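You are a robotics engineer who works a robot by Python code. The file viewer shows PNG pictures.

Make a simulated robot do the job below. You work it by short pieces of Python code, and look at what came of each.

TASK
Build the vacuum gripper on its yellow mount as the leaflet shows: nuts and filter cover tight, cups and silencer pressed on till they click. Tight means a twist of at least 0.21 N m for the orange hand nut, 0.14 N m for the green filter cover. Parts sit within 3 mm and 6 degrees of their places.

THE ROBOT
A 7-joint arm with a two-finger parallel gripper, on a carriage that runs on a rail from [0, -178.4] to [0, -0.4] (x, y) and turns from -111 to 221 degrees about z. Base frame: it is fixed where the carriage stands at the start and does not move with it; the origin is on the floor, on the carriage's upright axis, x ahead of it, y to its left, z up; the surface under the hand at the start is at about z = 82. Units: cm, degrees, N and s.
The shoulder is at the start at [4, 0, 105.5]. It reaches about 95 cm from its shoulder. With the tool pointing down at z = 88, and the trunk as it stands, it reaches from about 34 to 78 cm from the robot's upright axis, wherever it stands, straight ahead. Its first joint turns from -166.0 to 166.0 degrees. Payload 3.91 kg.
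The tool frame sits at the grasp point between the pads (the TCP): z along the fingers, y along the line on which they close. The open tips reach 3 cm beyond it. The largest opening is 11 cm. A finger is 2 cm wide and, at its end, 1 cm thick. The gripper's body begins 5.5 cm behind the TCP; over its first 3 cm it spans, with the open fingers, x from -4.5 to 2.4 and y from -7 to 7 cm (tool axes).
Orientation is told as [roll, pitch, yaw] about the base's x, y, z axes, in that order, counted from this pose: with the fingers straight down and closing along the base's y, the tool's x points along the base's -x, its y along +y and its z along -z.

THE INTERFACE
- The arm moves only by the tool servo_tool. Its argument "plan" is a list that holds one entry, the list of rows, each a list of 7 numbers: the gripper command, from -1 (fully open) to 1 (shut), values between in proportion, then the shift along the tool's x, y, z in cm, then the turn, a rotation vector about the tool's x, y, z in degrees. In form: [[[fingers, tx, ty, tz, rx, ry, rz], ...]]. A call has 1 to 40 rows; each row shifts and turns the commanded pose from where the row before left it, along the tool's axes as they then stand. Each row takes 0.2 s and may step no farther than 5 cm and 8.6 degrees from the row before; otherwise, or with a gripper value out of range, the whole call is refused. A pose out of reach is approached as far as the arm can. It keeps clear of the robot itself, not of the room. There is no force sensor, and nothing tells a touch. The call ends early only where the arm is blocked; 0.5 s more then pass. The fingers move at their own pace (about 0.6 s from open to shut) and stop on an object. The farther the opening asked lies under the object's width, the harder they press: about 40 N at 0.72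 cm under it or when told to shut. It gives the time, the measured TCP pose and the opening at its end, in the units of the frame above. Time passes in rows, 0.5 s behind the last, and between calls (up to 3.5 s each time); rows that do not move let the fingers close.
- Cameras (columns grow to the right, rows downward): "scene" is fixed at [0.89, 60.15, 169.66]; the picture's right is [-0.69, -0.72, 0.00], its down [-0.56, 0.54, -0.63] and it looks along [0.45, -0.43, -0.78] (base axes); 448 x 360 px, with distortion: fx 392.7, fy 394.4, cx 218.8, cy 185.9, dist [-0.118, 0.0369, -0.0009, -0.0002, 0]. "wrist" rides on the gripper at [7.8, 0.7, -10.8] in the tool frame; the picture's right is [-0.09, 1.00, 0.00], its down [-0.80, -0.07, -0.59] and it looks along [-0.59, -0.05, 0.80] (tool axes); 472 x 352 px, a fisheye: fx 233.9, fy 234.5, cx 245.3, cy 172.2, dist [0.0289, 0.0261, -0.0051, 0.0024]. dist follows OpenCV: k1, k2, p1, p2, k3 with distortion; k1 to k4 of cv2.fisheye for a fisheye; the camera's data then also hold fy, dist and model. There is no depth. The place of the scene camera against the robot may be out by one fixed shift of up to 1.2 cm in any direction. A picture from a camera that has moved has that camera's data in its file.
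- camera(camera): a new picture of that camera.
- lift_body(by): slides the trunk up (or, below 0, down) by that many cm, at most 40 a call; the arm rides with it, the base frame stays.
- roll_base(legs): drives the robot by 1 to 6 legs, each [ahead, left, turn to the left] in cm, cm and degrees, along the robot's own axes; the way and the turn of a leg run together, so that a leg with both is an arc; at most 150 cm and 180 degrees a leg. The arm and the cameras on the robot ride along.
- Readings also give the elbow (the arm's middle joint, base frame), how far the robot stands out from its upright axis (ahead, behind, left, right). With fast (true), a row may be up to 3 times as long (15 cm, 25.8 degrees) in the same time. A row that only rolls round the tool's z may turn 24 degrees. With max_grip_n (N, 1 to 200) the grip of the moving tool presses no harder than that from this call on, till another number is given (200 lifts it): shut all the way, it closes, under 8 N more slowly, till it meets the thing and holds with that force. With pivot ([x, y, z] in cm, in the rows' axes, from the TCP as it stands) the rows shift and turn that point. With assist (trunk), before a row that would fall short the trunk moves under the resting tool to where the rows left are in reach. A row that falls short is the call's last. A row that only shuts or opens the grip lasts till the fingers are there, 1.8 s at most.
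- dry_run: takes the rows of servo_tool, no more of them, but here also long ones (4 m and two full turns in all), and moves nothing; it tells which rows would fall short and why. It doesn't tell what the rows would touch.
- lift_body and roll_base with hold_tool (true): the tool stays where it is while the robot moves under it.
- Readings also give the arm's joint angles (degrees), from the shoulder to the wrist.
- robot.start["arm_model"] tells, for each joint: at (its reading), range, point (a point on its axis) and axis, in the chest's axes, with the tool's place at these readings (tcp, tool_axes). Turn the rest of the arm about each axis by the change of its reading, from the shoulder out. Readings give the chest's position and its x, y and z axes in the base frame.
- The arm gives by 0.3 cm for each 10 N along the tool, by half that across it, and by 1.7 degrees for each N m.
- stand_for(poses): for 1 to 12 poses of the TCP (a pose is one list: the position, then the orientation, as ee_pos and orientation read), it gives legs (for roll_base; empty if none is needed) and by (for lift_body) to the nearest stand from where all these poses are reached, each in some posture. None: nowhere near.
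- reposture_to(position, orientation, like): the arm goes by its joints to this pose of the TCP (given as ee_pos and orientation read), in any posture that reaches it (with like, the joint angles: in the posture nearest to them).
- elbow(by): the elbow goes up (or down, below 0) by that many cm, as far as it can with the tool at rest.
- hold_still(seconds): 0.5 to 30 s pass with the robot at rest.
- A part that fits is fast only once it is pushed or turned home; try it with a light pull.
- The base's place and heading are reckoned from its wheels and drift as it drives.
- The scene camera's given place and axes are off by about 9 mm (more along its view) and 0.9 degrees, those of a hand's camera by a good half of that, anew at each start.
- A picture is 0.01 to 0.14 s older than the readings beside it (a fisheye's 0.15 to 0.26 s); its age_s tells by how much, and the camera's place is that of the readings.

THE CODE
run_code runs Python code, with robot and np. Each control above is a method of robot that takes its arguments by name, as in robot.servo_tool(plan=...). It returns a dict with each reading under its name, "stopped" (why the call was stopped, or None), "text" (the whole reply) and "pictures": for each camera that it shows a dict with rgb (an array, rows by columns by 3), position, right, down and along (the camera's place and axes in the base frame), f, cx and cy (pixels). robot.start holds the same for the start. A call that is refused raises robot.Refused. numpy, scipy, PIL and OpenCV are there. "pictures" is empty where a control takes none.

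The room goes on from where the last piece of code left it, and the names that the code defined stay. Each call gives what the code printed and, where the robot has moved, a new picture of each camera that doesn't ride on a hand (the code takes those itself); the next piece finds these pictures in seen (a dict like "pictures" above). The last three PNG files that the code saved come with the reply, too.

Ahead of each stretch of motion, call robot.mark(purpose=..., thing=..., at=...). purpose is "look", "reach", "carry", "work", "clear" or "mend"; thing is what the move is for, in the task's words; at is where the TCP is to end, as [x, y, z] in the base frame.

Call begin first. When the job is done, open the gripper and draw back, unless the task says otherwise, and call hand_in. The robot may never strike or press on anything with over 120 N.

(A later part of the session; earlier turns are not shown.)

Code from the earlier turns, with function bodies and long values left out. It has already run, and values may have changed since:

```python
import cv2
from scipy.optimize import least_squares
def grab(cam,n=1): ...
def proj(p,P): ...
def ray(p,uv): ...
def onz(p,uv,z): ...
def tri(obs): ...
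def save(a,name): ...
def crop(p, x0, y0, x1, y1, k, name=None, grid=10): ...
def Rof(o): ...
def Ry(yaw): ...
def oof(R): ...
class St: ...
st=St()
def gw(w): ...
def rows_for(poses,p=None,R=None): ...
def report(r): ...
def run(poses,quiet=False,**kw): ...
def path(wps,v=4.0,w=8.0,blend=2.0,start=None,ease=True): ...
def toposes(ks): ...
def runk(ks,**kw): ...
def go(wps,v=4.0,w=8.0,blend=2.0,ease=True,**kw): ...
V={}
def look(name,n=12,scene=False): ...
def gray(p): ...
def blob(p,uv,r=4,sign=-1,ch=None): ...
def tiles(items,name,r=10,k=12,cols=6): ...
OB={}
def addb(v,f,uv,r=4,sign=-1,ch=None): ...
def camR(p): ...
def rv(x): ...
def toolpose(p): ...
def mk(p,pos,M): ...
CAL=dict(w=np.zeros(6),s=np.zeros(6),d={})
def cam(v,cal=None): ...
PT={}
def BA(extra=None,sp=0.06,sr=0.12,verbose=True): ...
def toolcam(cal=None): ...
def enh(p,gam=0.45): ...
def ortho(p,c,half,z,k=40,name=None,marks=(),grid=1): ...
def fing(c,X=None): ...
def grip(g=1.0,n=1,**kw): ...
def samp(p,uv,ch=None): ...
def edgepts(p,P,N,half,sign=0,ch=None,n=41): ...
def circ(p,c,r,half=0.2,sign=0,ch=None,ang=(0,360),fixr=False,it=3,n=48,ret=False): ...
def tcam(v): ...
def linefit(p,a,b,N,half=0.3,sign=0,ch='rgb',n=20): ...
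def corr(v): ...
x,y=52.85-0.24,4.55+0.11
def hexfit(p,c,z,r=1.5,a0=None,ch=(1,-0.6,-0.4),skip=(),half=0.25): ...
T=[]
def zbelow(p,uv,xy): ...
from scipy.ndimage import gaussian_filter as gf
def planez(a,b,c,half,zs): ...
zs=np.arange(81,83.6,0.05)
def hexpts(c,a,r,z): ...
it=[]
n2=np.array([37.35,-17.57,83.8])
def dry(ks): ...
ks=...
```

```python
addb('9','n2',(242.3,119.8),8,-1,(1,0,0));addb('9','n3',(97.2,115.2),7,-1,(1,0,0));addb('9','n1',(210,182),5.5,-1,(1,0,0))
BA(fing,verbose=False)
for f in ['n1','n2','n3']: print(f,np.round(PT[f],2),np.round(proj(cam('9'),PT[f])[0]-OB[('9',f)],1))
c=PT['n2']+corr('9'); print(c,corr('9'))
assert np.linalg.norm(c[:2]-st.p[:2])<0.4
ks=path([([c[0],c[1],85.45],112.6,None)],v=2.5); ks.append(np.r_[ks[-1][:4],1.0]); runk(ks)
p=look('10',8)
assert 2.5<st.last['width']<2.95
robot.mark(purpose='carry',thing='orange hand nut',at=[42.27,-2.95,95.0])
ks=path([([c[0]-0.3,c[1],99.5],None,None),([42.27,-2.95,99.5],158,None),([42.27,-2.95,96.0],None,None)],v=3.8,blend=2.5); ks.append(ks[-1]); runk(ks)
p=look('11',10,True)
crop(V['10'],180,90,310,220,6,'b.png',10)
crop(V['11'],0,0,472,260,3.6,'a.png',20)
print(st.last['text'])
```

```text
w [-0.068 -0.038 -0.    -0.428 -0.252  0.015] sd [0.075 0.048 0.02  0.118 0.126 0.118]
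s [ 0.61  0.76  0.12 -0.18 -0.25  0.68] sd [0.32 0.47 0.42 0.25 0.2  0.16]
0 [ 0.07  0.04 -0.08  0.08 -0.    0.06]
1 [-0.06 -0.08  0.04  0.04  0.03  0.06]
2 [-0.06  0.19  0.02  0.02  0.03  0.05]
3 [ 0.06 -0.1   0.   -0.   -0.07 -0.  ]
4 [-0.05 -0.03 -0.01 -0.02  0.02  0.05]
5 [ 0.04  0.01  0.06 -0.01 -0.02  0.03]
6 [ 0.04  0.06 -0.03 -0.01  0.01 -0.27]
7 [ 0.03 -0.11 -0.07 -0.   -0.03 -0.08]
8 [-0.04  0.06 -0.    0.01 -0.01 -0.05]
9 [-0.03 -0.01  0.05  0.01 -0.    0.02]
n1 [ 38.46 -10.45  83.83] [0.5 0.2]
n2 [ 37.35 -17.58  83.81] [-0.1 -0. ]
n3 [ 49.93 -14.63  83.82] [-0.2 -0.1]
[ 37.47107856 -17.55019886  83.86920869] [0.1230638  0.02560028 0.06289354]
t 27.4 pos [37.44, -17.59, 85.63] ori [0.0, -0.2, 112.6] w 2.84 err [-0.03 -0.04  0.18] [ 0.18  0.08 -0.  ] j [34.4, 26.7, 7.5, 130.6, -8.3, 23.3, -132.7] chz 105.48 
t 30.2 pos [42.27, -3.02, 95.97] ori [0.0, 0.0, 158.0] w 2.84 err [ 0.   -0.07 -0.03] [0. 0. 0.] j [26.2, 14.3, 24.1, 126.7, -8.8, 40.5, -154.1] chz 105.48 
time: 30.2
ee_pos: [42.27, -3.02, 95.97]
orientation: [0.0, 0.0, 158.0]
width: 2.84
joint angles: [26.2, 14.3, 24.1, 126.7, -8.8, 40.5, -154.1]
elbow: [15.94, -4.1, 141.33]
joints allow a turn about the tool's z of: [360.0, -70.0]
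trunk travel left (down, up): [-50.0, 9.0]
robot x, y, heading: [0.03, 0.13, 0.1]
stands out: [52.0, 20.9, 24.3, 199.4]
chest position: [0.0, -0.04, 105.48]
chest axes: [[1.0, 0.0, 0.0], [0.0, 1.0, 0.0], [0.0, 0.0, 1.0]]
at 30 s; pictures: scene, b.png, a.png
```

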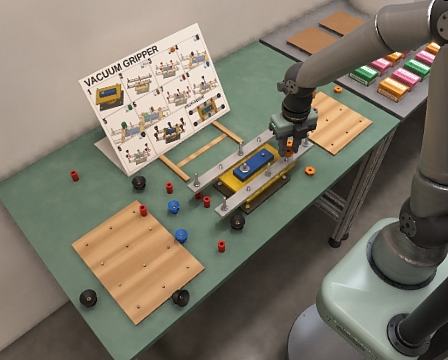

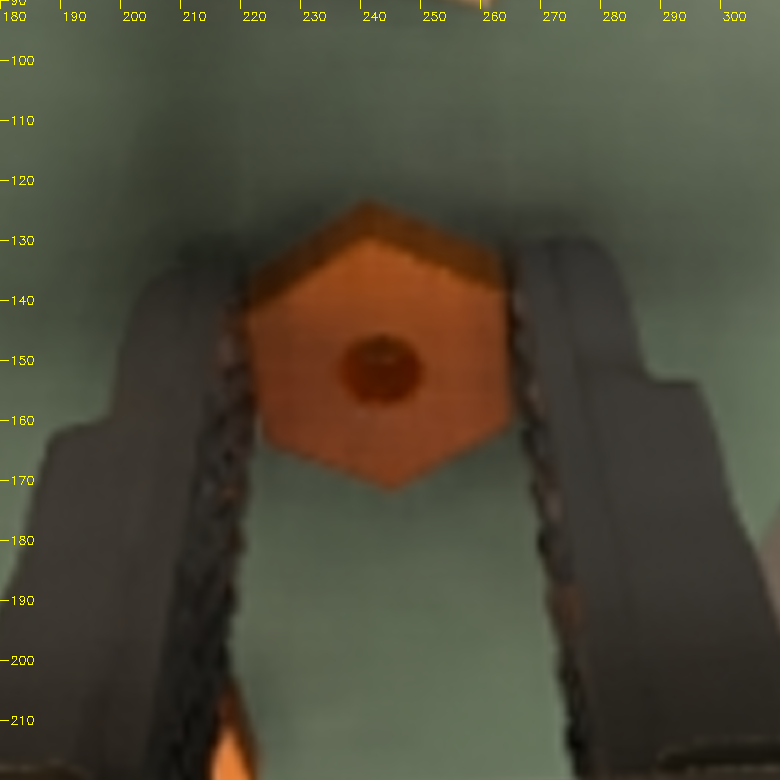

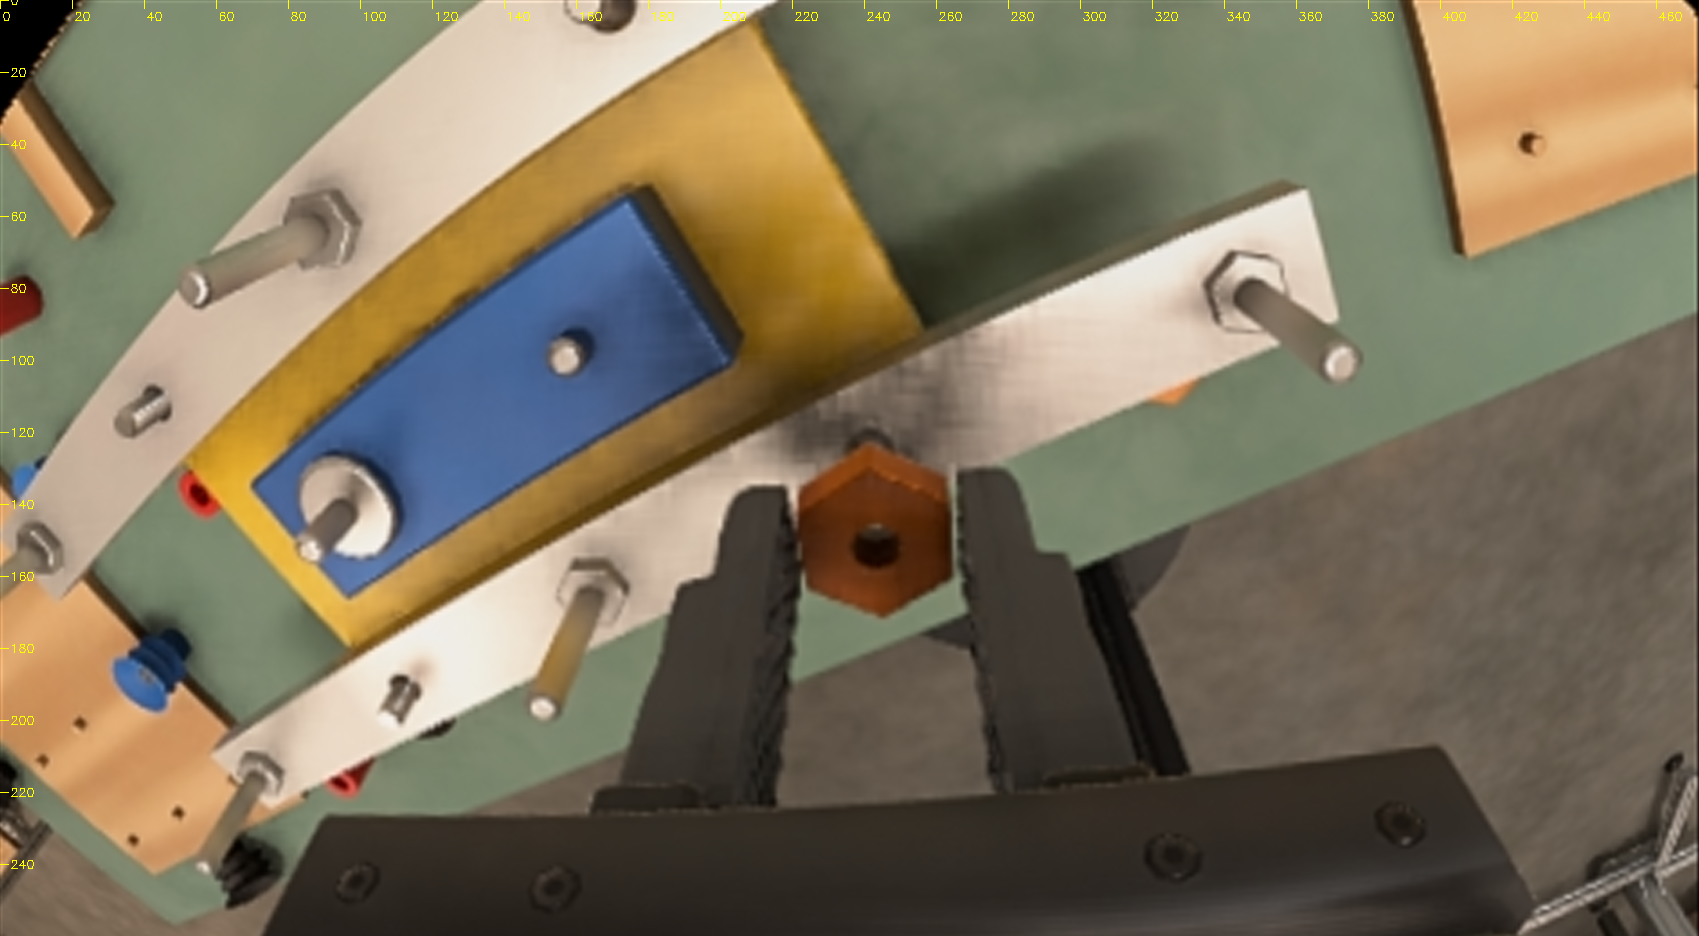

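```python
M=dict(cx=47.47,cy=4.65,psi=-0.1,phx=7.03,phy=9.53,pz=89.3,khx=2.0,khy=6.05,kz=90.9,kx=0.,ky=0.,ax=42.25,ay=4.62,apsi=-0.1,bx=52.68,by=4.62,bpsi=-0.1,bhx=1.52,bhy=18.02,bz=90.5)
def rz(a): return rv([0,0,a])
def boxes(M):
    return dict(P=(M['cx'],M['cy'],M['psi'],M['phx'],M['phy'],M['pz'],0.8),K=(M['cx']+M['kx'],M['cy']+M['ky'],M['psi'],M['khx'],M['khy'],M['kz'],M['kz']-M['pz']),
      A=(M['ax'],M['ay'],M['apsi'],M['bhx'],M['bhy'],M['bz'],1.2),B=(M['bx'],M['by'],M['bpsi'],M['bhx'],M['bhy'],M['bz'],1.2))
def segs(M):
    S={}
    for k,(cx,cy,ps,hx,hy,z,h) in boxes(M).items():
        c,s_=np.cos(np.radians(ps)),np.sin(np.radians(ps)); ex=np.array([c,s_,0]);ey=np.array([-s_,c,0]);C=np.array([cx,cy,z])
        for sg in (-1,1):
            S[k+'x%+d'%sg]=(C+sg*hx*ex-hy*ey,C+sg*hx*ex+hy*ey,sg*ex,h); S[k+'y%+d'%sg]=(C+sg*hy*ey-hx*ex,C+sg*hy*ey+hx*ex,sg*ey,h)
    return S
def stems(M):
    o={}
    for k,n in (('a','A'),('b','B')):
        for nm,d in (('r',-16),('m',0),('l',16)): o[n+nm]=np.array([M[k+'x'],M[k+'y'],0])+rz(M[k+'psi'])@[0,d,0]+[0,0,94.95]
    return o
def studs(M): return {k:np.array([M['cx'],M['cy'],91.88])+rz(M['psi'])@[a,b,0] for k,a,b in [('s1',-5.24,-7.51),('s2',-5.24,7.51),('s3',5.24,-7.51),('s4',5.24,7.51)]}
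CYL=[]   # added parts: x,y,r,z0,z1
def hitbox(o,D,lo,hi):
    with np.errstate(divide='ignore',invalid='ignore'):
        t0=(lo-o)/D;t1=(hi-o)/D
    a=np.minimum(t0,t1).max(1);b=np.maximum(t0,t1).min(1); return (a<b)&(a<0.985)&(b>0)
def hitcyl(o,D,x,y,r,z0,z1):
    ta=np.clip((z1-o[2])/D[:,2],0,1);tb=np.clip((z0-o[2])/D[:,2],0,1); q=np.array([x,y])-o[:2]
    t=np.clip((D[:,:2]@q)/(D[:,:2]**2).sum(1),ta,tb); return (np.linalg.norm(D[:,:2]*t[:,None]-q,axis=1)<r)&(tb>ta)
def visible(v,c,P,own=''):
    p=V[v];o=c['position'];D=P-o; ok=np.ones(len(P),bool)
    for k,(cx,cy,ps,hx,hy,z,h) in boxes(M).items():
        if k!=own and k in p['has']: ok&=~hitbox(o,D,np.array([cx-hx-.15,cy-hy-.15,z-h]),np.array([cx+hx+.15,cy+hy+.15,z+.01]))
    cy_=[(q[0],q[1],0.65,90.5,95.2) for k,q in stems(M).items() if k[0] in p['has']]+[(q[0],q[1],1.1,90.55,91.1) for k,q in stems(M).items() if k[0] in p['has']]+[(q[0],q[1],0.65,89.4,92) for q in studs(M).values()]+[(47.45,1.04,0.6,90.95,92.2),(47.47,8.28,0.6,91,93.5),(47.47,8.28,1.5,90.95,91.4)]+p['cyl']
    for q in cy_: ok&=~hitcyl(o,D,*q)
    ot=c['TR'].T@(o-c['T']);Dt=D@c['TR']; w=p['w']/2
    for sg in (-1,1):
        for (th,z0,z1) in ((1.5,-1,3.2),(2.5,-7,0.8)):
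            ys=sorted([sg*(w-0.2),sg*(w+th)]); ok&=~hitbox(ot,Dt,np.array([-1.4,ys[0],z0]),np.array([1.4,ys[1],z1]))
    ok&=~hitbox(ot,Dt,np.array([-4.5,-6.5,-12]),np.array([2.6,6.5,-5.2]))
    if p.get('held'):
        h=p['held']; ok&=~hitbox(ot,Dt,np.array([-h[0],-h[1],h[2]]),np.array([h[0],h[1],h[3]]))
    return ok
ED={}
def extract(v,half=0.22):
    c=cam(v); E={}
    for k,(a,b,n,h) in segs(M).items():
        if k[0] not in V[v]['has']: continue
        L=np.linalg.norm(b-a); P=a+np.arange(0.4,L-0.3,0.35)[:,None]*(b-a)/L
        side=((c['position']-P)@n)/(c['position'][2]-P[:,2])*h
        ok=visible(v,c,P+0.2*n,k[0])&visible(v,c,P-0.2*n,k[0])&((side<-0.02)|(side>0.33))
        uv=proj(c,P); ok&=(uv[:,0]>6)&(uv[:,0]<465)&(uv[:,1]>5)&(uv[:,1]<345)&(np.hypot(uv[:,0]-245,uv[:,1]-172)<255)
        if ok.sum()<3: continue
        P=P[ok]; off,S=edgepts(c,P,np.tile(n,(len(P),1)),half,0,'rgb'); g=(S>0.8*half/0.22)&(np.abs(off)<half*0.8)
        if g.sum()>=3: E[k]=proj(c,P[g]+off[g,None]*n)
    # rays in the camera's own frame
    q=mk(V[v],np.zeros(3),np.eye(3)); ED[v]={k:(uv,ray(q,uv)) for k,uv in E.items()}
def eres(v,c,S):
    r=[]; Rm=np.array([c['right'],c['down'],c['along']])
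    for k,(uv,d) in ED[v].items():
        n=np.cross(S[k][0]-c['position'],S[k][1]-c['position']); n/=np.linalg.norm(n)
        r.append(d@(Rm@n)*234/0.3*min(1,np.sqrt(5/len(d))))
    return np.concatenate(r) if r else np.zeros(0)
def locate(v,sp=0.15,sr=0.15):
    for half in (0.3,0.2,0.18):
        extract(v,half); S=segs(M)
        def res(d):
            c=cam(v,dict(w=CAL['w'],s=CAL['s'],d={v:d})); r=[d[:3]/sp,d[3:]/sr,eres(v,c,S)]
            for (u,f),uv in OB.items():
                if u==v and f in PT: r.append((proj(c,PT[f])[0]-uv)/0.4)
            return np.concatenate(r)
        o=least_squares(res,CAL['d'].get(v,np.zeros(6)),loss='soft_l1'); CAL['d'][v]=o.x
    c=cam(v); print(v,'T',np.round(c['T'],2),'ori',np.round(oof(c['TR']),2),'cmd-T',np.round(corr(v),2),'sd',np.round(np.sqrt(np.diag(np.linalg.inv(o.jac.T@o.jac)))[:3],3),'rms',round(float(np.sqrt(np.mean(o.fun[6:]**2))),2),{k:len(e[0]) for k,e in ED[v].items()})
    return c
def overlay(v,name,pts=(),box=(0,0,472,240),k=3):
    c=cam(v); o=crop(V[v],*box,k,None,20); f=lambda uv:tuple(int(round(x*16)) for x in (uv-np.array(box[:2]))*k)
    for e in ED.get(v,{}).values():
        for uv in e[0]: cv2.circle(o,f(uv),16,(255,0,255),-1,cv2.LINE_AA,4)
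    for P in pts:
        q=f(proj(c,P)[0]); cv2.drawMarker(o,(q[0]//16,q[1]//16),(0,255,255),cv2.MARKER_CROSS,9,1)
    save(o,name)
def BA2(keys,verbose=False,sp=0.07,sr=0.12):
    from collections import Counter
    from scipy.sparse import lil_matrix
    cnt=Counter(f for v,f in OB); fs=[f for f in cnt if cnt[f]>=2]
    vs=sorted({v for v,f in OB if v[0]!='S'}|set(ED)); allv=sorted({v for v,f in OB}|set(ED))
    X0=[PT[f] if f in PT else tri([(cam(v),uv) for (v,g),uv in OB.items() if g==f])[0] for f in fs]
    m0=np.array([M[k] for k in keys]); nk=len(keys)
    x0=np.r_[CAL['w'],CAL['s'],m0,np.concatenate([CAL['d'].get(v,np.zeros(6)) for v in vs]),np.ravel(X0)]
    idx={v:([fs.index(f) for (u,f) in OB if u==v and f in fs],np.array([uv for (u,f),uv in OB.items() if u==v and f in fs])) for v in allv}
    b=12+nk
    def un(x): return dict(w=x[:6],s=x[6:12],d={v:x[b+6*i:b+6+6*i] for i,v in enumerate(vs)}),x[b+6*len(vs):].reshape(-1,3),{**M,**dict(zip(keys,x[12:b]))}
    def res(x):
        c,X,m=un(x); S=segs(m); r=[c['w'][:3]/0.35,c['w'][3:]/0.4,c['s'][:3]/1.0,c['s'][3:]/0.6,(x[12:b]-m0)/0.3,fing(c)]
        for v in vs: r+=[c['d'][v][:3]/sp,c['d'][v][3:]/sr]
        for v in allv:
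            cc=cam(v,c)
            if len(idx[v][0]): r.append(((proj(cc,X[idx[v][0]])-idx[v][1])/0.35).ravel())
            if v in ED: r.append(eres(v,cc,S))
        return np.concatenate(r)
    o=least_squares(res,x0,loss='soft_l1',f_scale=1.5,max_nfev=12); c,X,m=un(o.x); CAL.update(w=c['w'],s=c['s']); CAL['d'].update(c['d']); PT.update(zip(fs,X)); M.update(m)
    sd=np.sqrt(np.diag(np.linalg.inv(o.jac.T@o.jac)))
    print('w',np.round(c['w'],3),'sd',np.round(sd[:6],3)); print({k:round(float(M[k]),2) for k in keys})
    if verbose: print({v:np.round(c['d'][v],2).tolist() for v in vs})
for v,has in [('0','PK'),('1','PK'),('2','PK'),('4','PK'),('5','PK'),('6','PKA'),('7','PKA'),('8','PKA'),('9','PKAB'),('11','PKAB')]:
    V[v]['has']=has; V[v]['cyl']=[]
for v in '4578': V[v]['held']=(19,1.8,1.4,3.1)
V['11']['held']=(1.9,1.7,1.4,3.4)
OB[('11','sil')]=np.array([157,99.2]);OB[('11','post')]=np.array([86.2,152.8]);OB[('11','Am2')]=np.array([151,196.3])
locate('11')
for v in ['0','1','2','4','5','6','7','8','9']: extract(v)
BA2(list(M),True)
for v in ED: extract(v,0.18)
BA2(list(M),True)
for f in ['s1','s2','s3','sil','post','Am2']: print(f,np.round(PT[f],2))
print(studs(M))
overlay('11','a.png',list(stems(M).values())+list(studs(M).values())+[PT['sil'],PT['post']],k=3.5)
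```

```text
11 T [42.23 -2.95 96.14] ori [  0.2   -0.41 157.86] cmd-T [ 0.04  0.   -0.14] sd [0.024 0.013 0.018] rms 0.63 {'Py+1': 21, 'Kx-1': 33, 'Ky-1': 10, 'Kx+1': 25, 'Ky+1': 4, 'Ax-1': 24, 'Ay-1': 7, 'Ax+1': 95, 'Bx+1': 47}
w [-0.022 -0.017  0.001 -0.4   -0.333  0.053] sd [0.053 0.037 0.02  0.075 0.082 0.106]
{'cx': 47.48, 'cy': 4.63, 'psi': -0.07, 'phx': 6.98, 'phy': 9.51, 'pz': 89.37, 'khx': 1.97, 'khy': 6.08, 'kz': 91.05, 'kx': -0.0, 'ky': 0.01, 'ax': 42.38, 'ay': 4.66, 'apsi': -0.04, 'bx': 52.66, 'by': 4.58, 'bpsi': -0.35, 'bhx': 1.5, 'bhy': 18.02, 'bz': 90.63}
{'0': [0.06, 0.03, -0.16, 0.07, -0.01, 0.07], '1': [-0.09, -0.07, 0.01, 0.02, 0.0, 0.01], '11': [0.02, -0.05, -0.01, 0.01, 0.01, -0.04], '2': [-0.04, 0.19, -0.01, 0.0, 0.08, 0.04], '3': [0.07, -0.1, -0.01, 0.01, -0.06, -0.0], '4': [-0.12, -0.02, 0.1, -0.03, -0.08, 0.05], '5': [-0.03, 0.02, 0.12, -0.01, -0.04, -0.0], '6': [0.05, 0.07, -0.02, -0.02, 0.01, -0.31], '7': [0.04, -0.09, -0.08, -0.01, -0.01, -0.07], '8': [0.01, 0.08, 0.0, 0.07, 0.02, 0.05], '9': [-0.03, 0.0, 0.03, -0.02, 0.05, 0.04]}
w [-0.012 -0.04  -0.    -0.469 -0.366  0.032] sd [0.054 0.037 0.02  0.074 0.083 0.106]
{'cx': 47.45, 'cy': 4.66, 'psi': -0.12, 'phx': 7.0, 'phy': 9.51, 'pz': 89.35, 'khx': 1.93, 'khy': 6.13, 'kz': 91.11, 'kx': 0.0, 'ky': 0.01, 'ax': 42.35, 'ay': 4.63, 'apsi': 0.01, 'bx': 52.65, 'by': 4.6, 'bpsi': -0.33, 'bhx': 1.51, 'bhy': 18.02, 'bz': 90.63}
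{'0': [0.06, 0.03, -0.17, 0.05, 0.05, 0.05], '1': [-0.12, -0.08, -0.0, 0.0, -0.02, 0.01], '11': [0.03, -0.07, 0.02, 0.01, 0.04, -0.0], '2': [-0.05, 0.19, -0.01, 0.0, 0.07, 0.02], '3': [0.05, -0.09, -0.03, 0.01, -0.05, -0.02], '4': [-0.09, -0.02, 0.04, -0.02, -0.06, 0.04], '5': [-0.01, 0.03, 0.07, 0.0, -0.03, -0.02], '6': [0.05, 0.09, -0.04, -0.04, -0.0, -0.34], '7': [0.03, -0.09, -0.07, 0.0, 0.01, -0.05], '8': [0.06, 0.05, 0.1, 0.06, 0.01, 0.09], '9': [-0.04, 0.01, 0.05, -0.01, 0.06, 0.03]}
s1 [42.19 -2.85 91.8 ]
s2 [42.19 12.09 91.98]
s3 [52.68 -2.88 91.85]
sil [47.46  1.06 91.89]
post [47.45  8.29 93.26]
Am2 [42.32  4.64 94.94]
{'s1': array([42.1942905 , -2.84129909, 91.88      ]), 's2': array([42.22510381, 12.1786693 , 91.88      ]), 's3': array([52.67426845, -2.86279866, 91.88      ]), 's4': array([52.70508176, 12.15716974, 91.88      ])}
at 30 s; pictures: a.png
```

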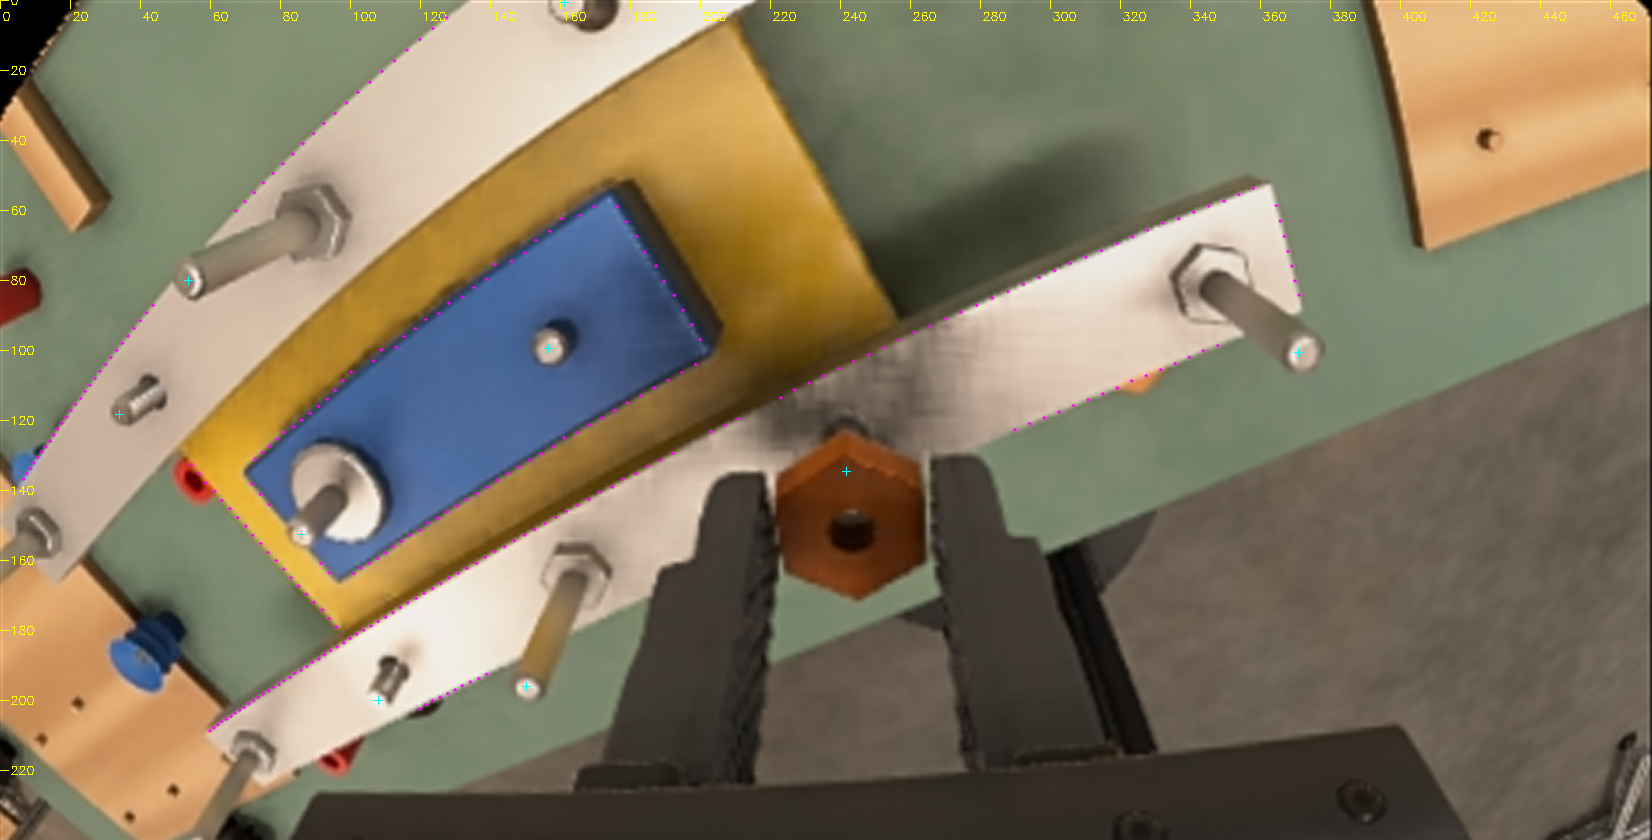

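```python
c10=cam('10'); print('T10',c10['T'],'nut in tool from world',c10['TR'].T@(PT['n2']-c10['T']))
for v in ('10','11'):
    t=tcam(v)
    for z in (1.6,1.8):
        print(v,z,circ(t,[0,0,z],0.42,0.2,1,(1,0,0)),hexfit(t,[0,0],z,1.4,30,ch=(1,-0.5,-0.5),half=0.15))
c=locate('11'); print('stud in tool',c['TR'].T@(studs(M)['s1']-c['T']))
```

```text
T10 [ 37.36289144 -17.4343482   85.57406394] nut in tool from world [0.10942251 0.08760903 1.80890357]
10 1.6 (array([0.12702183, 0.02859488, 1.6       ]), 0.41420906034750943, 0.00896211439767769) (array([0.12, 0.01, 1.6 ]), 29.9, 1.348, 0.009)
10 1.8 (array([0.00197569, 0.01779046, 1.8       ]), 0.4206964727457717, 0.009470489381791375) (array([0. , 0. , 1.8]), 30.3, 1.369, 0.01)
11 1.6 (array([0.08594914, 0.00469174, 1.6       ]), 0.41159594980613473, 0.010780200137026436) (array([ 0.19, -0.01,  1.6 ]), 30.2, 1.38, 0.019)
11 1.8 (array([-0.03932082, -0.00904225,  1.8       ]), 0.4165079080731148, 0.010720161753753232) (array([0.21, 0.01, 1.8 ]), 28.8, 1.525, 0.021)
11 T [42.21 -2.97 96.14] ori [ 1.0000e-02 -7.0000e-02  1.5802e+02] cmd-T [ 0.06  0.02 -0.14] sd [0.017 0.012 0.015] rms 0.24 {'Py+1': 20, 'Kx-1': 34, 'Ky-1': 10, 'Ky+1': 6, 'Ax-1': 25, 'Ay-1': 7, 'Ax+1': 97, 'Bx+1': 48}
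stud in tool [-0.05908133 -0.11464978  4.25876689]
at 30 s; pictures: none, as the robot has not moved
```

```python
HAS='PKAB'
def lookm(name,held=None,n=6,scene=False):
    p=look(name,n,scene); p['has']=HAS; p['cyl']=list(CYL); p['held']=held
    return locate(name)
NUT=(1.9,1.7,1.4,3.4)
d=c['TR']@np.array([-0.03,-0.115,0]); x,y=st.p[0]+d[0],st.p[1]+d[1]; print(x,y)
go([([x,y,95.7],None,None),([x,y,94.6],None,None)],v=0.6,blend=0.1)
c=lookm('12',NUT); print('stud in tool',c['TR'].T@(studs(M)['s1']-c['T']), circ(tcam('12'),[0,0,1.8],0.42,0.2,1,(1,0,0)))
crop(V['12'],160,80,330,210,6,'a.png',10)
```

```text
42.28522524103753 -2.8321306167100246
t 31.3 pos [42.24, -2.85, 94.68] ori [0.0, 0.0, 157.9] w 2.84 err [-0.05 -0.02  0.08] [ 0.   0.  -0.1] j [25.5, 15.9, 23.6, 127.4, -10.0, 38.5, -152.7] chz 105.48 
12 T [42.18 -2.85 94.75] ori [-5.000e-02 -2.000e-02  1.579e+02] cmd-T [ 0.1   0.02 -0.15] sd [0.014 0.011 0.013] rms 0.44 {'Py+1': 17, 'Kx-1': 34, 'Ky-1': 10, 'Kx+1': 34, 'Ky+1': 6, 'Ax-1': 14, 'Ay-1': 7, 'Ax+1': 89, 'Bx+1': 38}
stud in tool [ 0.00523458 -0.01232945  2.87180291] (array([-0.05504953, -0.00696584,  1.8       ]), 0.40791554087485904, 0.014680032763955159)
at 31 s; pictures: scene, a.png
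```

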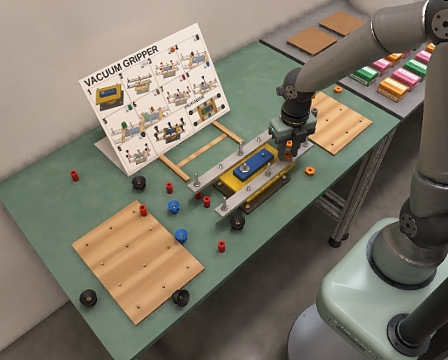

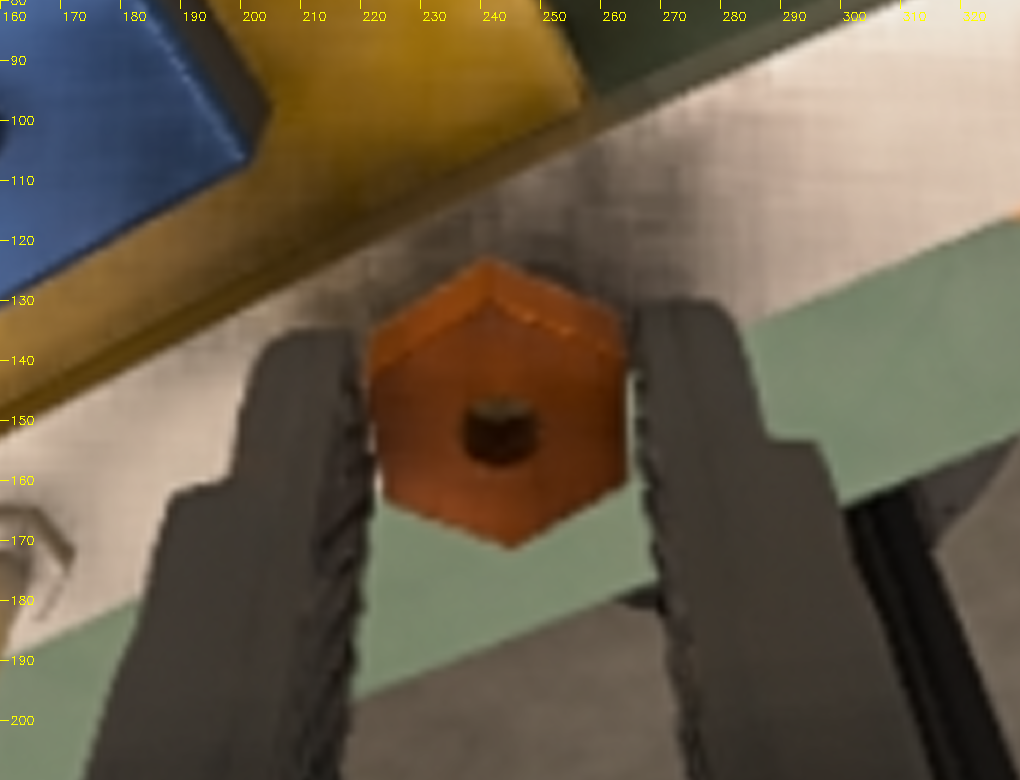

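```python
go([([x,y,93.95],None,None)],v=0.6)
c=lookm('13',NUT); print('stud in tool',c['TR'].T@(studs(M)['s1']-c['T']), circ(tcam('13'),[0,0,1.8],0.42,0.2,1,(1,0,0)))
crop(V['13'],160,80,330,210,4,'a.png',10)
```

```text
t 32.0 pos [42.35, -2.88, 94.34] ori [0.0, 0.1, 158.0] w 2.85 err [ 0.06 -0.05  0.39] [-0.04 -0.09 -0.  ] j [25.2, 16.5, 23.4, 127.5, -10.6, 37.8, -152.3] chz 105.5 
13 T [42.21 -2.87 94.31] ori [-3.0000e-02  2.0000e-02  1.5797e+02] cmd-T [ 0.07  0.04 -0.36] sd [0.013 0.011 0.013] rms 0.47 {'Py+1': 16, 'Kx-1': 34, 'Ky-1': 10, 'Kx+1': 34, 'Ky+1': 6, 'Ax-1': 14, 'Ay-1': 7, 'Ax+1': 83, 'Bx+1': 34}
stud in tool [-0.02847818 -0.01631474  2.43347398] (array([-0.03251277, -0.00412038,  1.8       ]), 0.427711314855637, 0.007510052692226293)
at 32 s; pictures: scene, a.png
```

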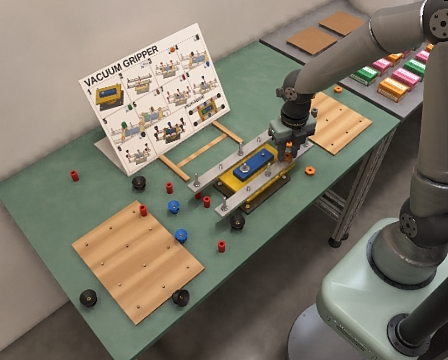

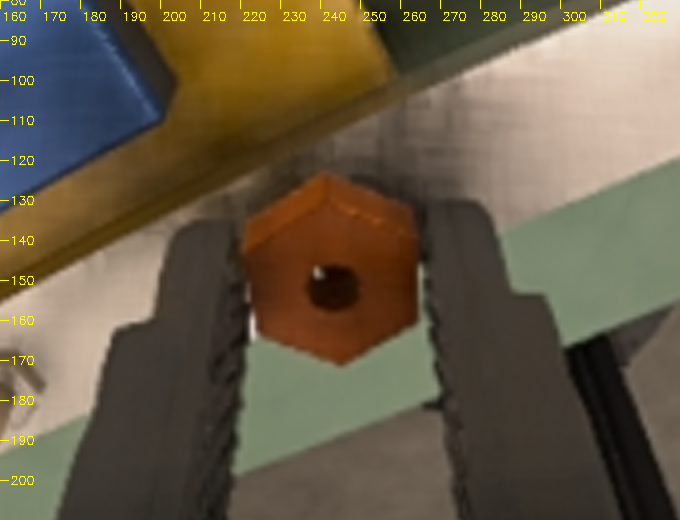

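```python
def roll(deg,step=20,pre=None,**kw):
    ks=[] if pre is None else [np.r_[pre,st.yaw,st.g]]
    p=st.p if pre is None else pre
    ks+=path([(p,st.yaw+deg,None)],w=step,start=(np.array(p),st.yaw,st.g))
    return runk(ks,**kw)
def nutinfo(name):
    c=lookm(name,NUT); t=tcam(name)
    lag=(oof(c['TR'])[2]-st.yaw+180)%360-180
    print('  lag %.2f'%lag,'z %.2f'%c['T'][2],hexfit(t,[0,0],1.8,1.4,30,ch=(1,-0.5,-0.5),half=0.15))
    return lag
robot.mark(purpose='work',thing='orange hand nut',at=[float(x),float(y),93.9])
roll(-180,pre=np.array([x,y,93.8]))
nutinfo('14')
crop(V['14'],0,0,472,240,2.5,'a.png',20)
```

```text
t 34.8 pos [42.32, -2.87, 94.2] ori [0.0, 0.3, -21.7] w 2.83 err [ 0.03 -0.04  0.4 ] [0.11 0.28 0.3 ] j [-6.0, 15.7, -11.4, 127.4, 5.0, 37.5, 12.6] chz 105.49 
14 T [42.3  -2.87 94.15] ori [ -0.08   0.25 -20.09] cmd-T [-0.01  0.04 -0.35] sd [0.016 0.026 0.021] rms 0.57 {'Py-1': 5, 'Py+1': 18, 'Kx-1': 20, 'Kx+1': 15, 'Ky+1': 10, 'Ax-1': 60, 'Ay-1': 4, 'Ax+1': 32, 'Bx-1': 25, 'Bx+1': 12}
  lag 1.91 z 94.15 (array([0.04, 0.  , 1.8 ]), 28.3, 1.369, 0.011)
at 35 s; pictures: scene, a.png
```

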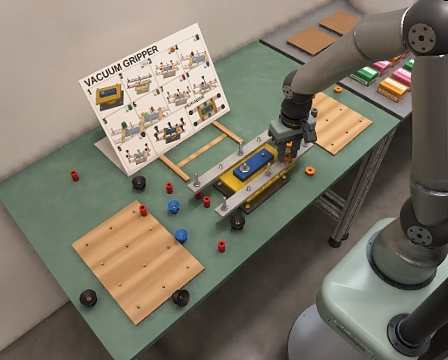

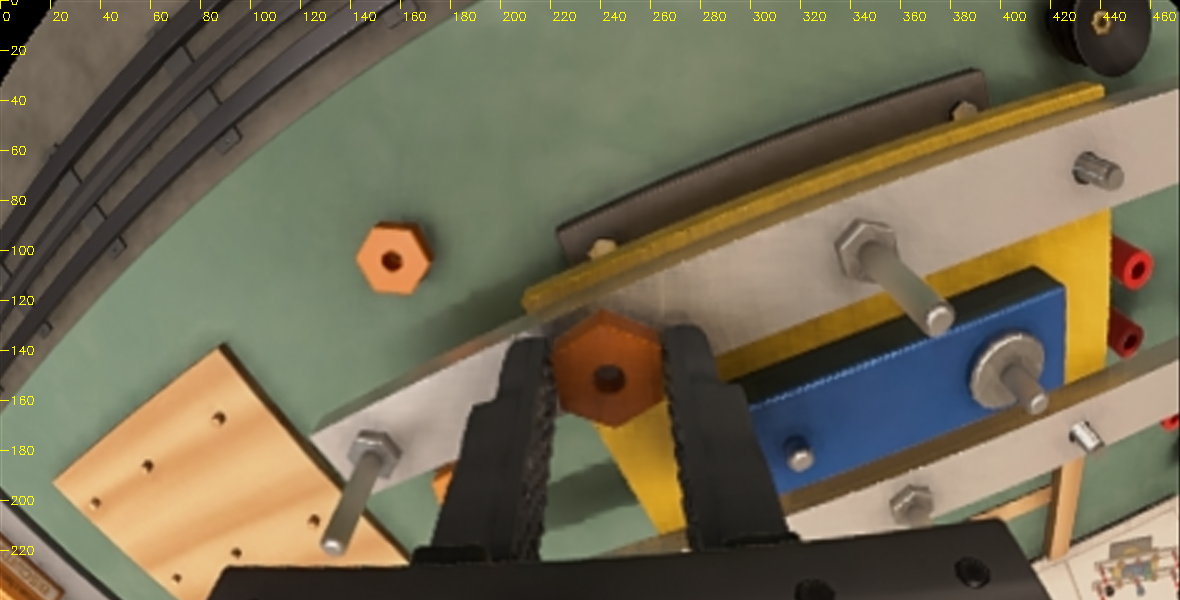

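```python
nutinfo('14b')
def roll(deg,step=20,pre=None,settle=1,**kw):
    ks=[] if pre is None else [np.r_[pre,st.yaw,st.g]]
    p=st.p if pre is None else pre
    ks+=path([(p,st.yaw+deg,None)],w=step,start=(np.array(p),st.yaw,st.g))
    return runk(ks+[ks[-1]]*settle,**kw)
roll(-110,pre=np.array([x,y,93.72]))
nutinfo('15')
print(st.last['text'])
```

```text
14b T [42.3  -2.87 94.15] ori [ -0.08   0.26 -20.09] cmd-T [-0.01  0.04 -0.35] sd [0.016 0.026 0.021] rms 0.58 {'Py-1': 5, 'Py+1': 18, 'Kx-1': 20, 'Kx+1': 15, 'Ky+1': 10, 'Ax-1': 60, 'Ay-1': 4, 'Ax+1': 32, 'Bx-1': 25, 'Bx+1': 12}
  lag 1.91 z 94.15 (array([0.04, 0.01, 1.8 ]), 28.2, 1.368, 0.01)
t 36.8 pos [42.32, -2.88, 94.16] ori [0.1, 0.3, -131.7] w 2.82 err [ 0.03 -0.05  0.44] [ 0.16 -0.27  0.3 ] j [-27.6, 18.5, -36.0, 127.6, 17.8, 38.4, 110.7] chz 105.53 
15 T [42.17 -2.81 94.14] ori [   0.22    0.16 -131.65] cmd-T [ 0.12 -0.02 -0.42] sd [0.015 0.018 0.027] rms 1.06 {'Py-1': 18, 'Kx-1': 23, 'Ky-1': 10, 'Kx+1': 10, 'Ax-1': 31, 'Ax+1': 31, 'By-1': 3, 'Bx+1': 32}
  lag 0.35 z 94.14 (array([0.21, 0.01, 1.8 ]), 28.2, 1.528, 0.015)
time: 36.8
ee_pos: [42.32, -2.88, 94.16]
orientation: [0.1, 0.3, -131.7]
width: 2.82
joint angles: [-27.6, 18.5, -36.0, 127.6, 17.8, 38.4, 110.7]
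elbow: [18.34, 5.01, 140.7]
joints allow a turn about the tool's z of: [100.0, -360.0]
trunk travel left (down, up): [-50.0, 9.0]
robot x, y, heading: [0.03, 0.13, 0.1]
stands out: [50.5, 20.9, 24.3, 199.4]
chest position: [-0.05, -0.04, 105.53]
chest axes: [[1.0, 0.0, 0.0005], [0.0, 1.0, 0.0], [-0.0005, 0.0, 1.0]]
at 37 s; pictures: scene
```

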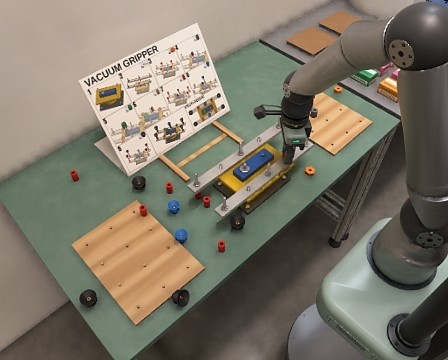

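```python
for v in ('12','13','14','15'): print(v,circ(tcam(v),[0,0,1.8],0.42,0.2,1,(1,0,0)))
overlay('15','a.png',list(stems(M).values())+list(studs(M).values())+[PT['sil'],PT['post']],k=3.5)
tiles([(v,enh(V[v],0.6),(243,146)) for v in ('12','13','14','15')],'b.png',r=32,k=6,cols=4)
```

```text
12 (array([-0.05504953, -0.00696584,  1.8       ]), 0.40791554087485904, 0.014680032763955159)
13 (array([-0.03251277, -0.00412038,  1.8       ]), 0.427711314855637, 0.007510052692226293)
14 (array([0.00673839, 0.00877884, 1.8       ]), 0.42784869801133396, 0.010706015824198084)
15 (array([-1.63747258e-03, -3.65867468e-03,  1.80000000e+00]), 0.4406389235710219, 0.017718161986006453)
at 37 s; pictures: a.png, b.png
```

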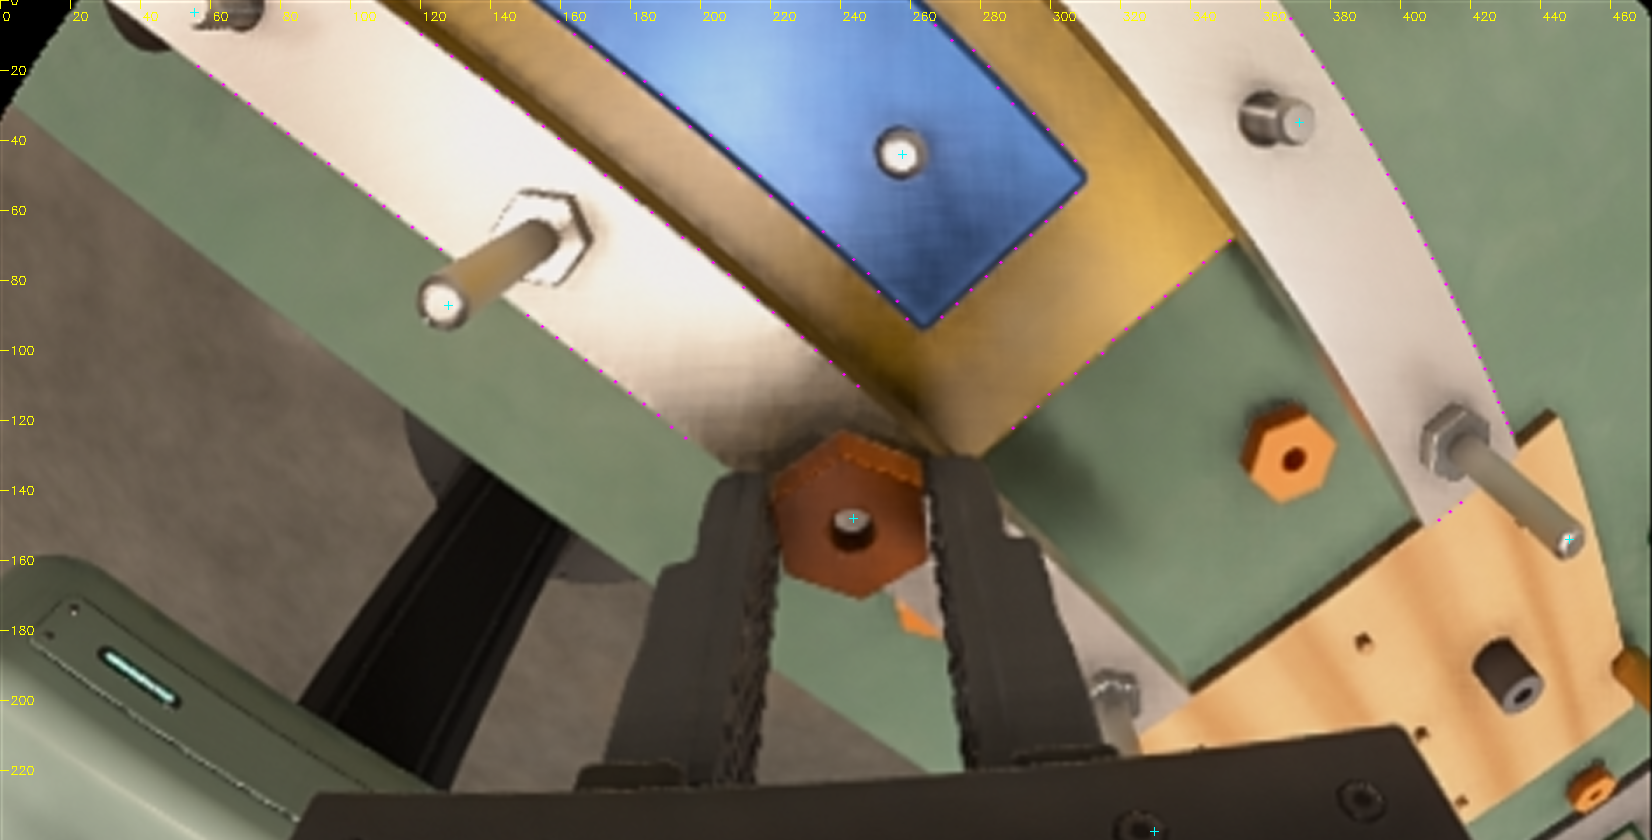

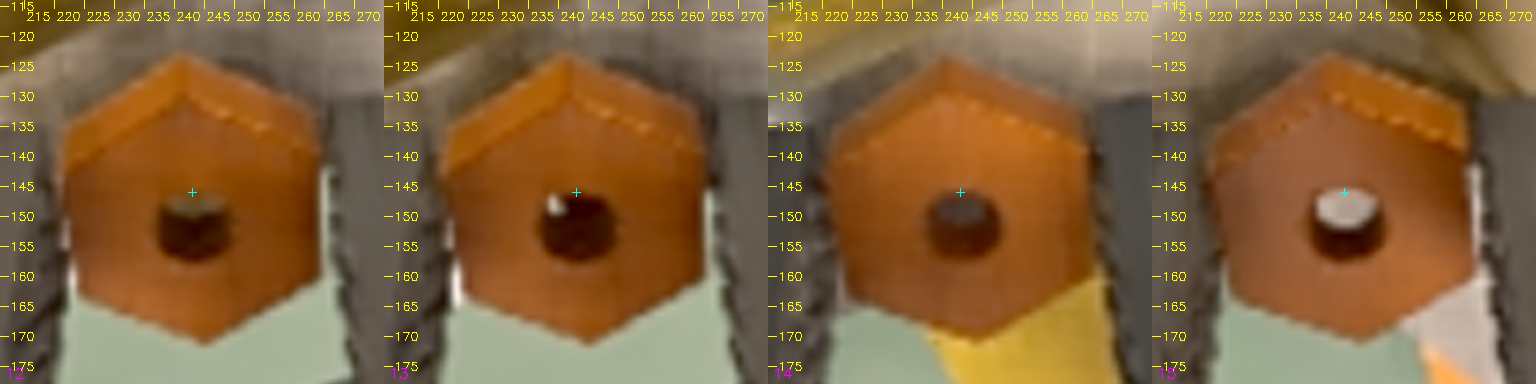

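```python
def lagr():
    return (st.last['orientation'][2]-st.yaw+180)%360-180
def hexang(name):
    t=tcam(name); best=None
    # far silhouette edges and the near lower ones
    return hexfit(t,[0,0],1.8,1.38,29,ch=(1,-0.5,-0.5),half=0.12,skip=(0,5))[1]
for i in range(3):
    roll(-25,step=14)
    look('n_%d'%i,6); print('   lag',round(lagr(),2),'hex',hexang('n_%d'%i))
    if lagr()>0.7 or st.last['width']>2.92: break
nutinfo('16')
print(st.last['text'])
tiles([(v,enh(V[v],0.6),(243,146)) for v in ['15']+['n_%d'%j for j in range(i+1)]],'b.png',r=32,k=6,cols=4)
```

```text
t 37.9 pos [42.24, -2.89, 94.16] ori [0.0, -0.1, -156.7] w 2.78 err [-0.05 -0.06  0.44] [-0.04  0.09  0.3 ] j [-32.7, 20.0, -41.9, 127.5, 21.0, 39.3, 132.7] chz 105.52 
   lag 0.3 hex 24.5
t 39.1 pos [42.24, -2.9, 94.15] ori [-0.1, -0.1, 178.1] w 2.78 err [-0.05 -0.07  0.43] [0.1 0.1 0.1] j [-37.5, 21.7, -47.8, 127.5, 25.2, 40.4, 153.9] chz 105.52 
   lag 0.1 hex 24.4
t 40.4 pos [42.23, -2.91, 94.14] ori [-0.2, 0.0, 153.3] w 2.78 err [-0.06 -0.08  0.42] [ 0.18 -0.09  0.3 ] j [-48.2, 28.0, -61.8, 127.6, 36.6, 44.4, 168.3] chz 105.5 
   lag 0.3 hex 25.1
16 T [42.19 -2.89 94.07] ori [-2.7000e-01  1.4000e-01  1.5346e+02] cmd-T [ 0.09  0.06 -0.35] sd [0.014 0.011 0.014] rms 0.47 {'Py+1': 17, 'Kx-1': 34, 'Ky-1': 10, 'Kx+1': 34, 'Ky+1': 6, 'Ax-1': 15, 'Ay-1': 7, 'Ax+1': 52, 'Bx+1': 43}
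  lag 0.46 z 94.07 (array([ 0.04, -0.02,  1.8 ]), 24.6, 1.402, 0.025)
time: 40.4
ee_pos: [42.23, -2.91, 94.14]
orientation: [-0.2, 0.0, 153.3]
width: 2.78
joint angles: [-48.2, 28.0, -61.8, 127.6, 36.6, 44.4, 168.3]
elbow: [19.46, 12.12, 138.04]
joints allow a turn about the tool's z of: [30.0, -360.0]
trunk travel left (down, up): [-50.0, 9.0]
robot x, y, heading: [0.03, 0.13, 0.1]
stands out: [51.6, 20.9, 24.3, 199.4]
chest position: [-0.04, -0.04, 105.5]
chest axes: [[1.0, 0.0, 0.0004], [0.0, 1.0, 0.0], [-0.0004, 0.0, 1.0]]
at 40 s; pictures: scene, b.png
```

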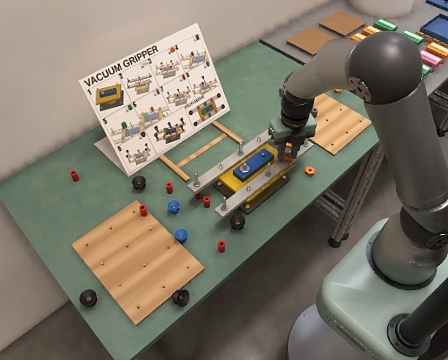

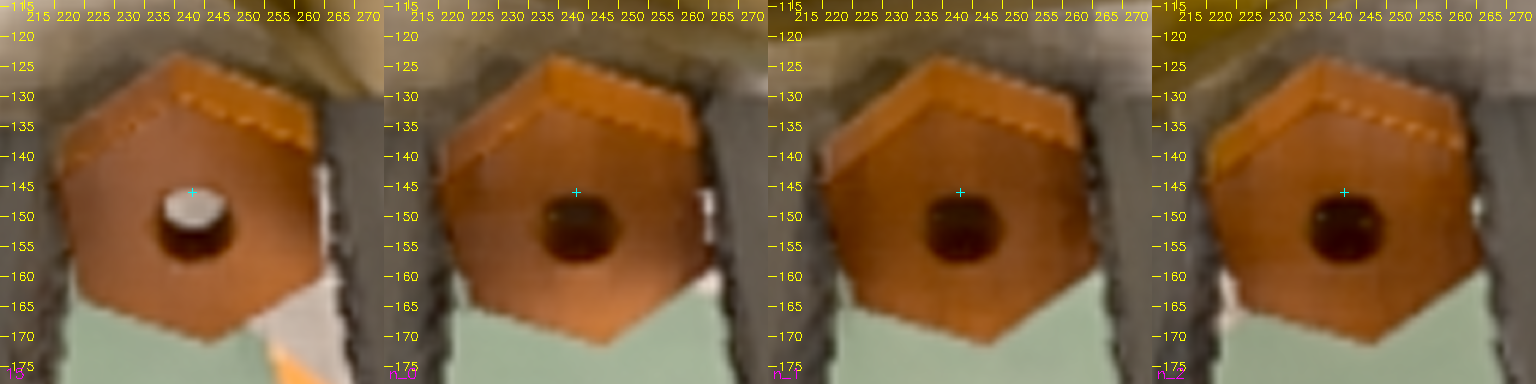

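```python
def regrip(back,z,wopen=3.9):
    p=np.array([st.p[0],st.p[1],z]); g=gw(wopen)
    ks=[np.r_[p,st.yaw,st.g],np.r_[p,st.yaw,g]]
    ks+=path([(p,st.yaw+back,None)],w=23,start=(p,st.yaw,g)); ks.append(np.r_[ks[-1][:4],1.0])
    return runk(ks)
regrip(180,93.95)
nutinfo('17')
for i in range(5):
    roll(-25,step=14,pre=np.array([x,y,93.8]) if i==0 else None)
    nutinfo('n_%d'%i); print('   lag',round(lagr(),2),'hex',hexang('n_%d'%i))
    if lagr()>0.7 or st.last['width']>2.92 or abs(hexang('n_%d'%i)-24.5)>5: break
tiles([(v,enh(V[v],0.6),(243,146)) for v in ['17']+['n_%d'%j for j in range(i+1)]],'b.png',r=32,k=4,cols=6)
```

```text
t 43.7 pos [42.28, -2.86, 94.04] ori [-0.2, 0.0, -27.0] w 2.77 err [-0.01 -0.03  0.09] [-0.18  0.09  0.  ] j [-15.5, 16.7, -22.1, 127.6, 10.1, 37.3, 13.3] chz 105.51 
17 T [42.34 -2.92 93.85] ori [  0.29   0.06 -26.99] cmd-T [-0.06  0.09  0.1 ] sd [0.016 0.031 0.029] rms 0.42 {'Py-1': 6, 'Py+1': 18, 'Kx-1': 21, 'Kx+1': 20, 'Ky+1': 10, 'Ax-1': 56, 'Ax+1': 36, 'Bx-1': 29, 'Bx+1': 13}
  lag 0.01 z 93.85 (array([-0.03, -0.01,  1.8 ]), 24.5, 1.385, 0.015)
t 45.0 pos [42.27, -2.86, 94.03] ori [0.0, 0.1, -51.9] w 2.77 err [-0.02 -0.03  0.23] [0.08 0.06 0.1 ] j [-19.8, 17.3, -27.0, 127.7, 12.8, 37.5, 35.5] chz 105.51 
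n_0 T [42.32 -2.85 93.76] ori [  0.45  -0.54 -49.89] cmd-T [-0.03  0.02  0.04] sd [0.036 0.051 0.099] rms 0.41 {'Kx-1': 29, 'Kx+1': 29, 'Ky+1': 10, 'Ax+1': 26, 'Bx-1': 42, 'Bx+1': 27}
  lag 2.11 z 93.76 (array([-0.03, -0.  ,  1.8 ]), 24.2, 1.393, 0.011)
   lag 0.1 hex 24.5
t 46.2 pos [42.27, -2.87, 94.02] ori [0.0, 0.1, -77.2] w 2.77 err [-0.02 -0.04  0.22] [ 0.1   0.02 -0.2 ] j [-26.0, 18.4, -34.0, 127.7, 16.6, 38.1, 57.2] chz 105.53 
n_1 T [42.21 -2.89 93.89] ori [  0.45  -0.2  -75.62] cmd-T [ 0.08  0.06 -0.09] sd [0.015 0.026 0.033] rms 0.77 {'Px-1': 21, 'Py-1': 5, 'Kx-1': 22, 'Ky-1': 8, 'Kx+1': 27, 'Ax+1': 20, 'Bx-1': 43, 'Bx+1': 32}
  lag 1.38 z 93.89 (array([-0.04, -0.01,  1.8 ]), 24.6, 1.388, 0.009)
   lag -0.2 hex 23.3
t 47.3 pos [42.26, -2.87, 94.01] ori [0.0, 0.0, -102.0] w 2.77 err [-0.03 -0.04  0.21] [0. 0. 0.] j [-30.5, 19.6, -39.4, 127.6, 19.9, 38.8, 79.0] chz 105.53 
n_2 T [42.17 -2.86 93.86] ori [   0.45   -0.22 -100.81] cmd-T [ 0.12  0.03 -0.06] sd [0.021 0.025 0.036] rms 0.5 {'Py-1': 12, 'Ky-1': 10, 'Kx+1': 16, 'Ax-1': 22, 'Bx-1': 41, 'Bx+1': 37}
  lag 1.19 z 93.86 (array([-0.02, -0.01,  1.8 ]), 25.2, 1.388, 0.012)
   lag 0.0 hex 24.9
t 48.3 pos [42.26, -2.87, 94.0] ori [-0.3, 0.1, -126.9] w 2.77 err [-0.03 -0.04  0.2 ] [0.26 0.18 0.1 ] j [-35.0, 21.1, -44.9, 127.6, 23.6, 39.8, 100.2] chz 105.53 
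n_3 T [42.12 -2.85 93.88] ori [   0.36    0.18 -125.48] cmd-T [ 0.17  0.02 -0.08] sd [0.019 0.02  0.03 ] rms 0.79 {'Py-1': 18, 'Kx-1': 20, 'Ky-1': 10, 'Kx+1': 10, 'Ax-1': 29, 'Bx-1': 40, 'By-1': 3, 'Bx+1': 32}
  lag 1.52 z 93.88 (array([ 0.01, -0.03,  1.8 ]), 23.7, 1.429, 0.02)
   lag 0.1 hex 23.8
t 49.5 pos [42.26, -2.87, 93.99] ori [-0.3, 0.1, -152.0] w 2.77 err [-0.03 -0.04  0.19] [0.31 0.05 0.  ] j [-39.7, 23.0, -50.7, 127.7, 27.9, 40.9, 121.4] chz 105.53 
n_4 T [42.18 -2.92 93.93] ori [-3.4000e-01  5.0000e-02 -1.5173e+02] cmd-T [ 0.1   0.09 -0.13] sd [0.012 0.011 0.015] rms 0.77 {'Py-1': 20, 'Py+1': 6, 'Kx-1': 34, 'Ky-1': 10, 'Ax-1': 36, 'Ay-1': 4, 'Ax+1': 63, 'By-1': 3, 'Bx+1': 19}
  lag 0.27 z 93.93 (array([-0.04, -0.01,  1.8 ]), 23.4, 1.393, 0.015)
   lag 0.0 hex 23.8
at 50 s; pictures: scene, b.png
```

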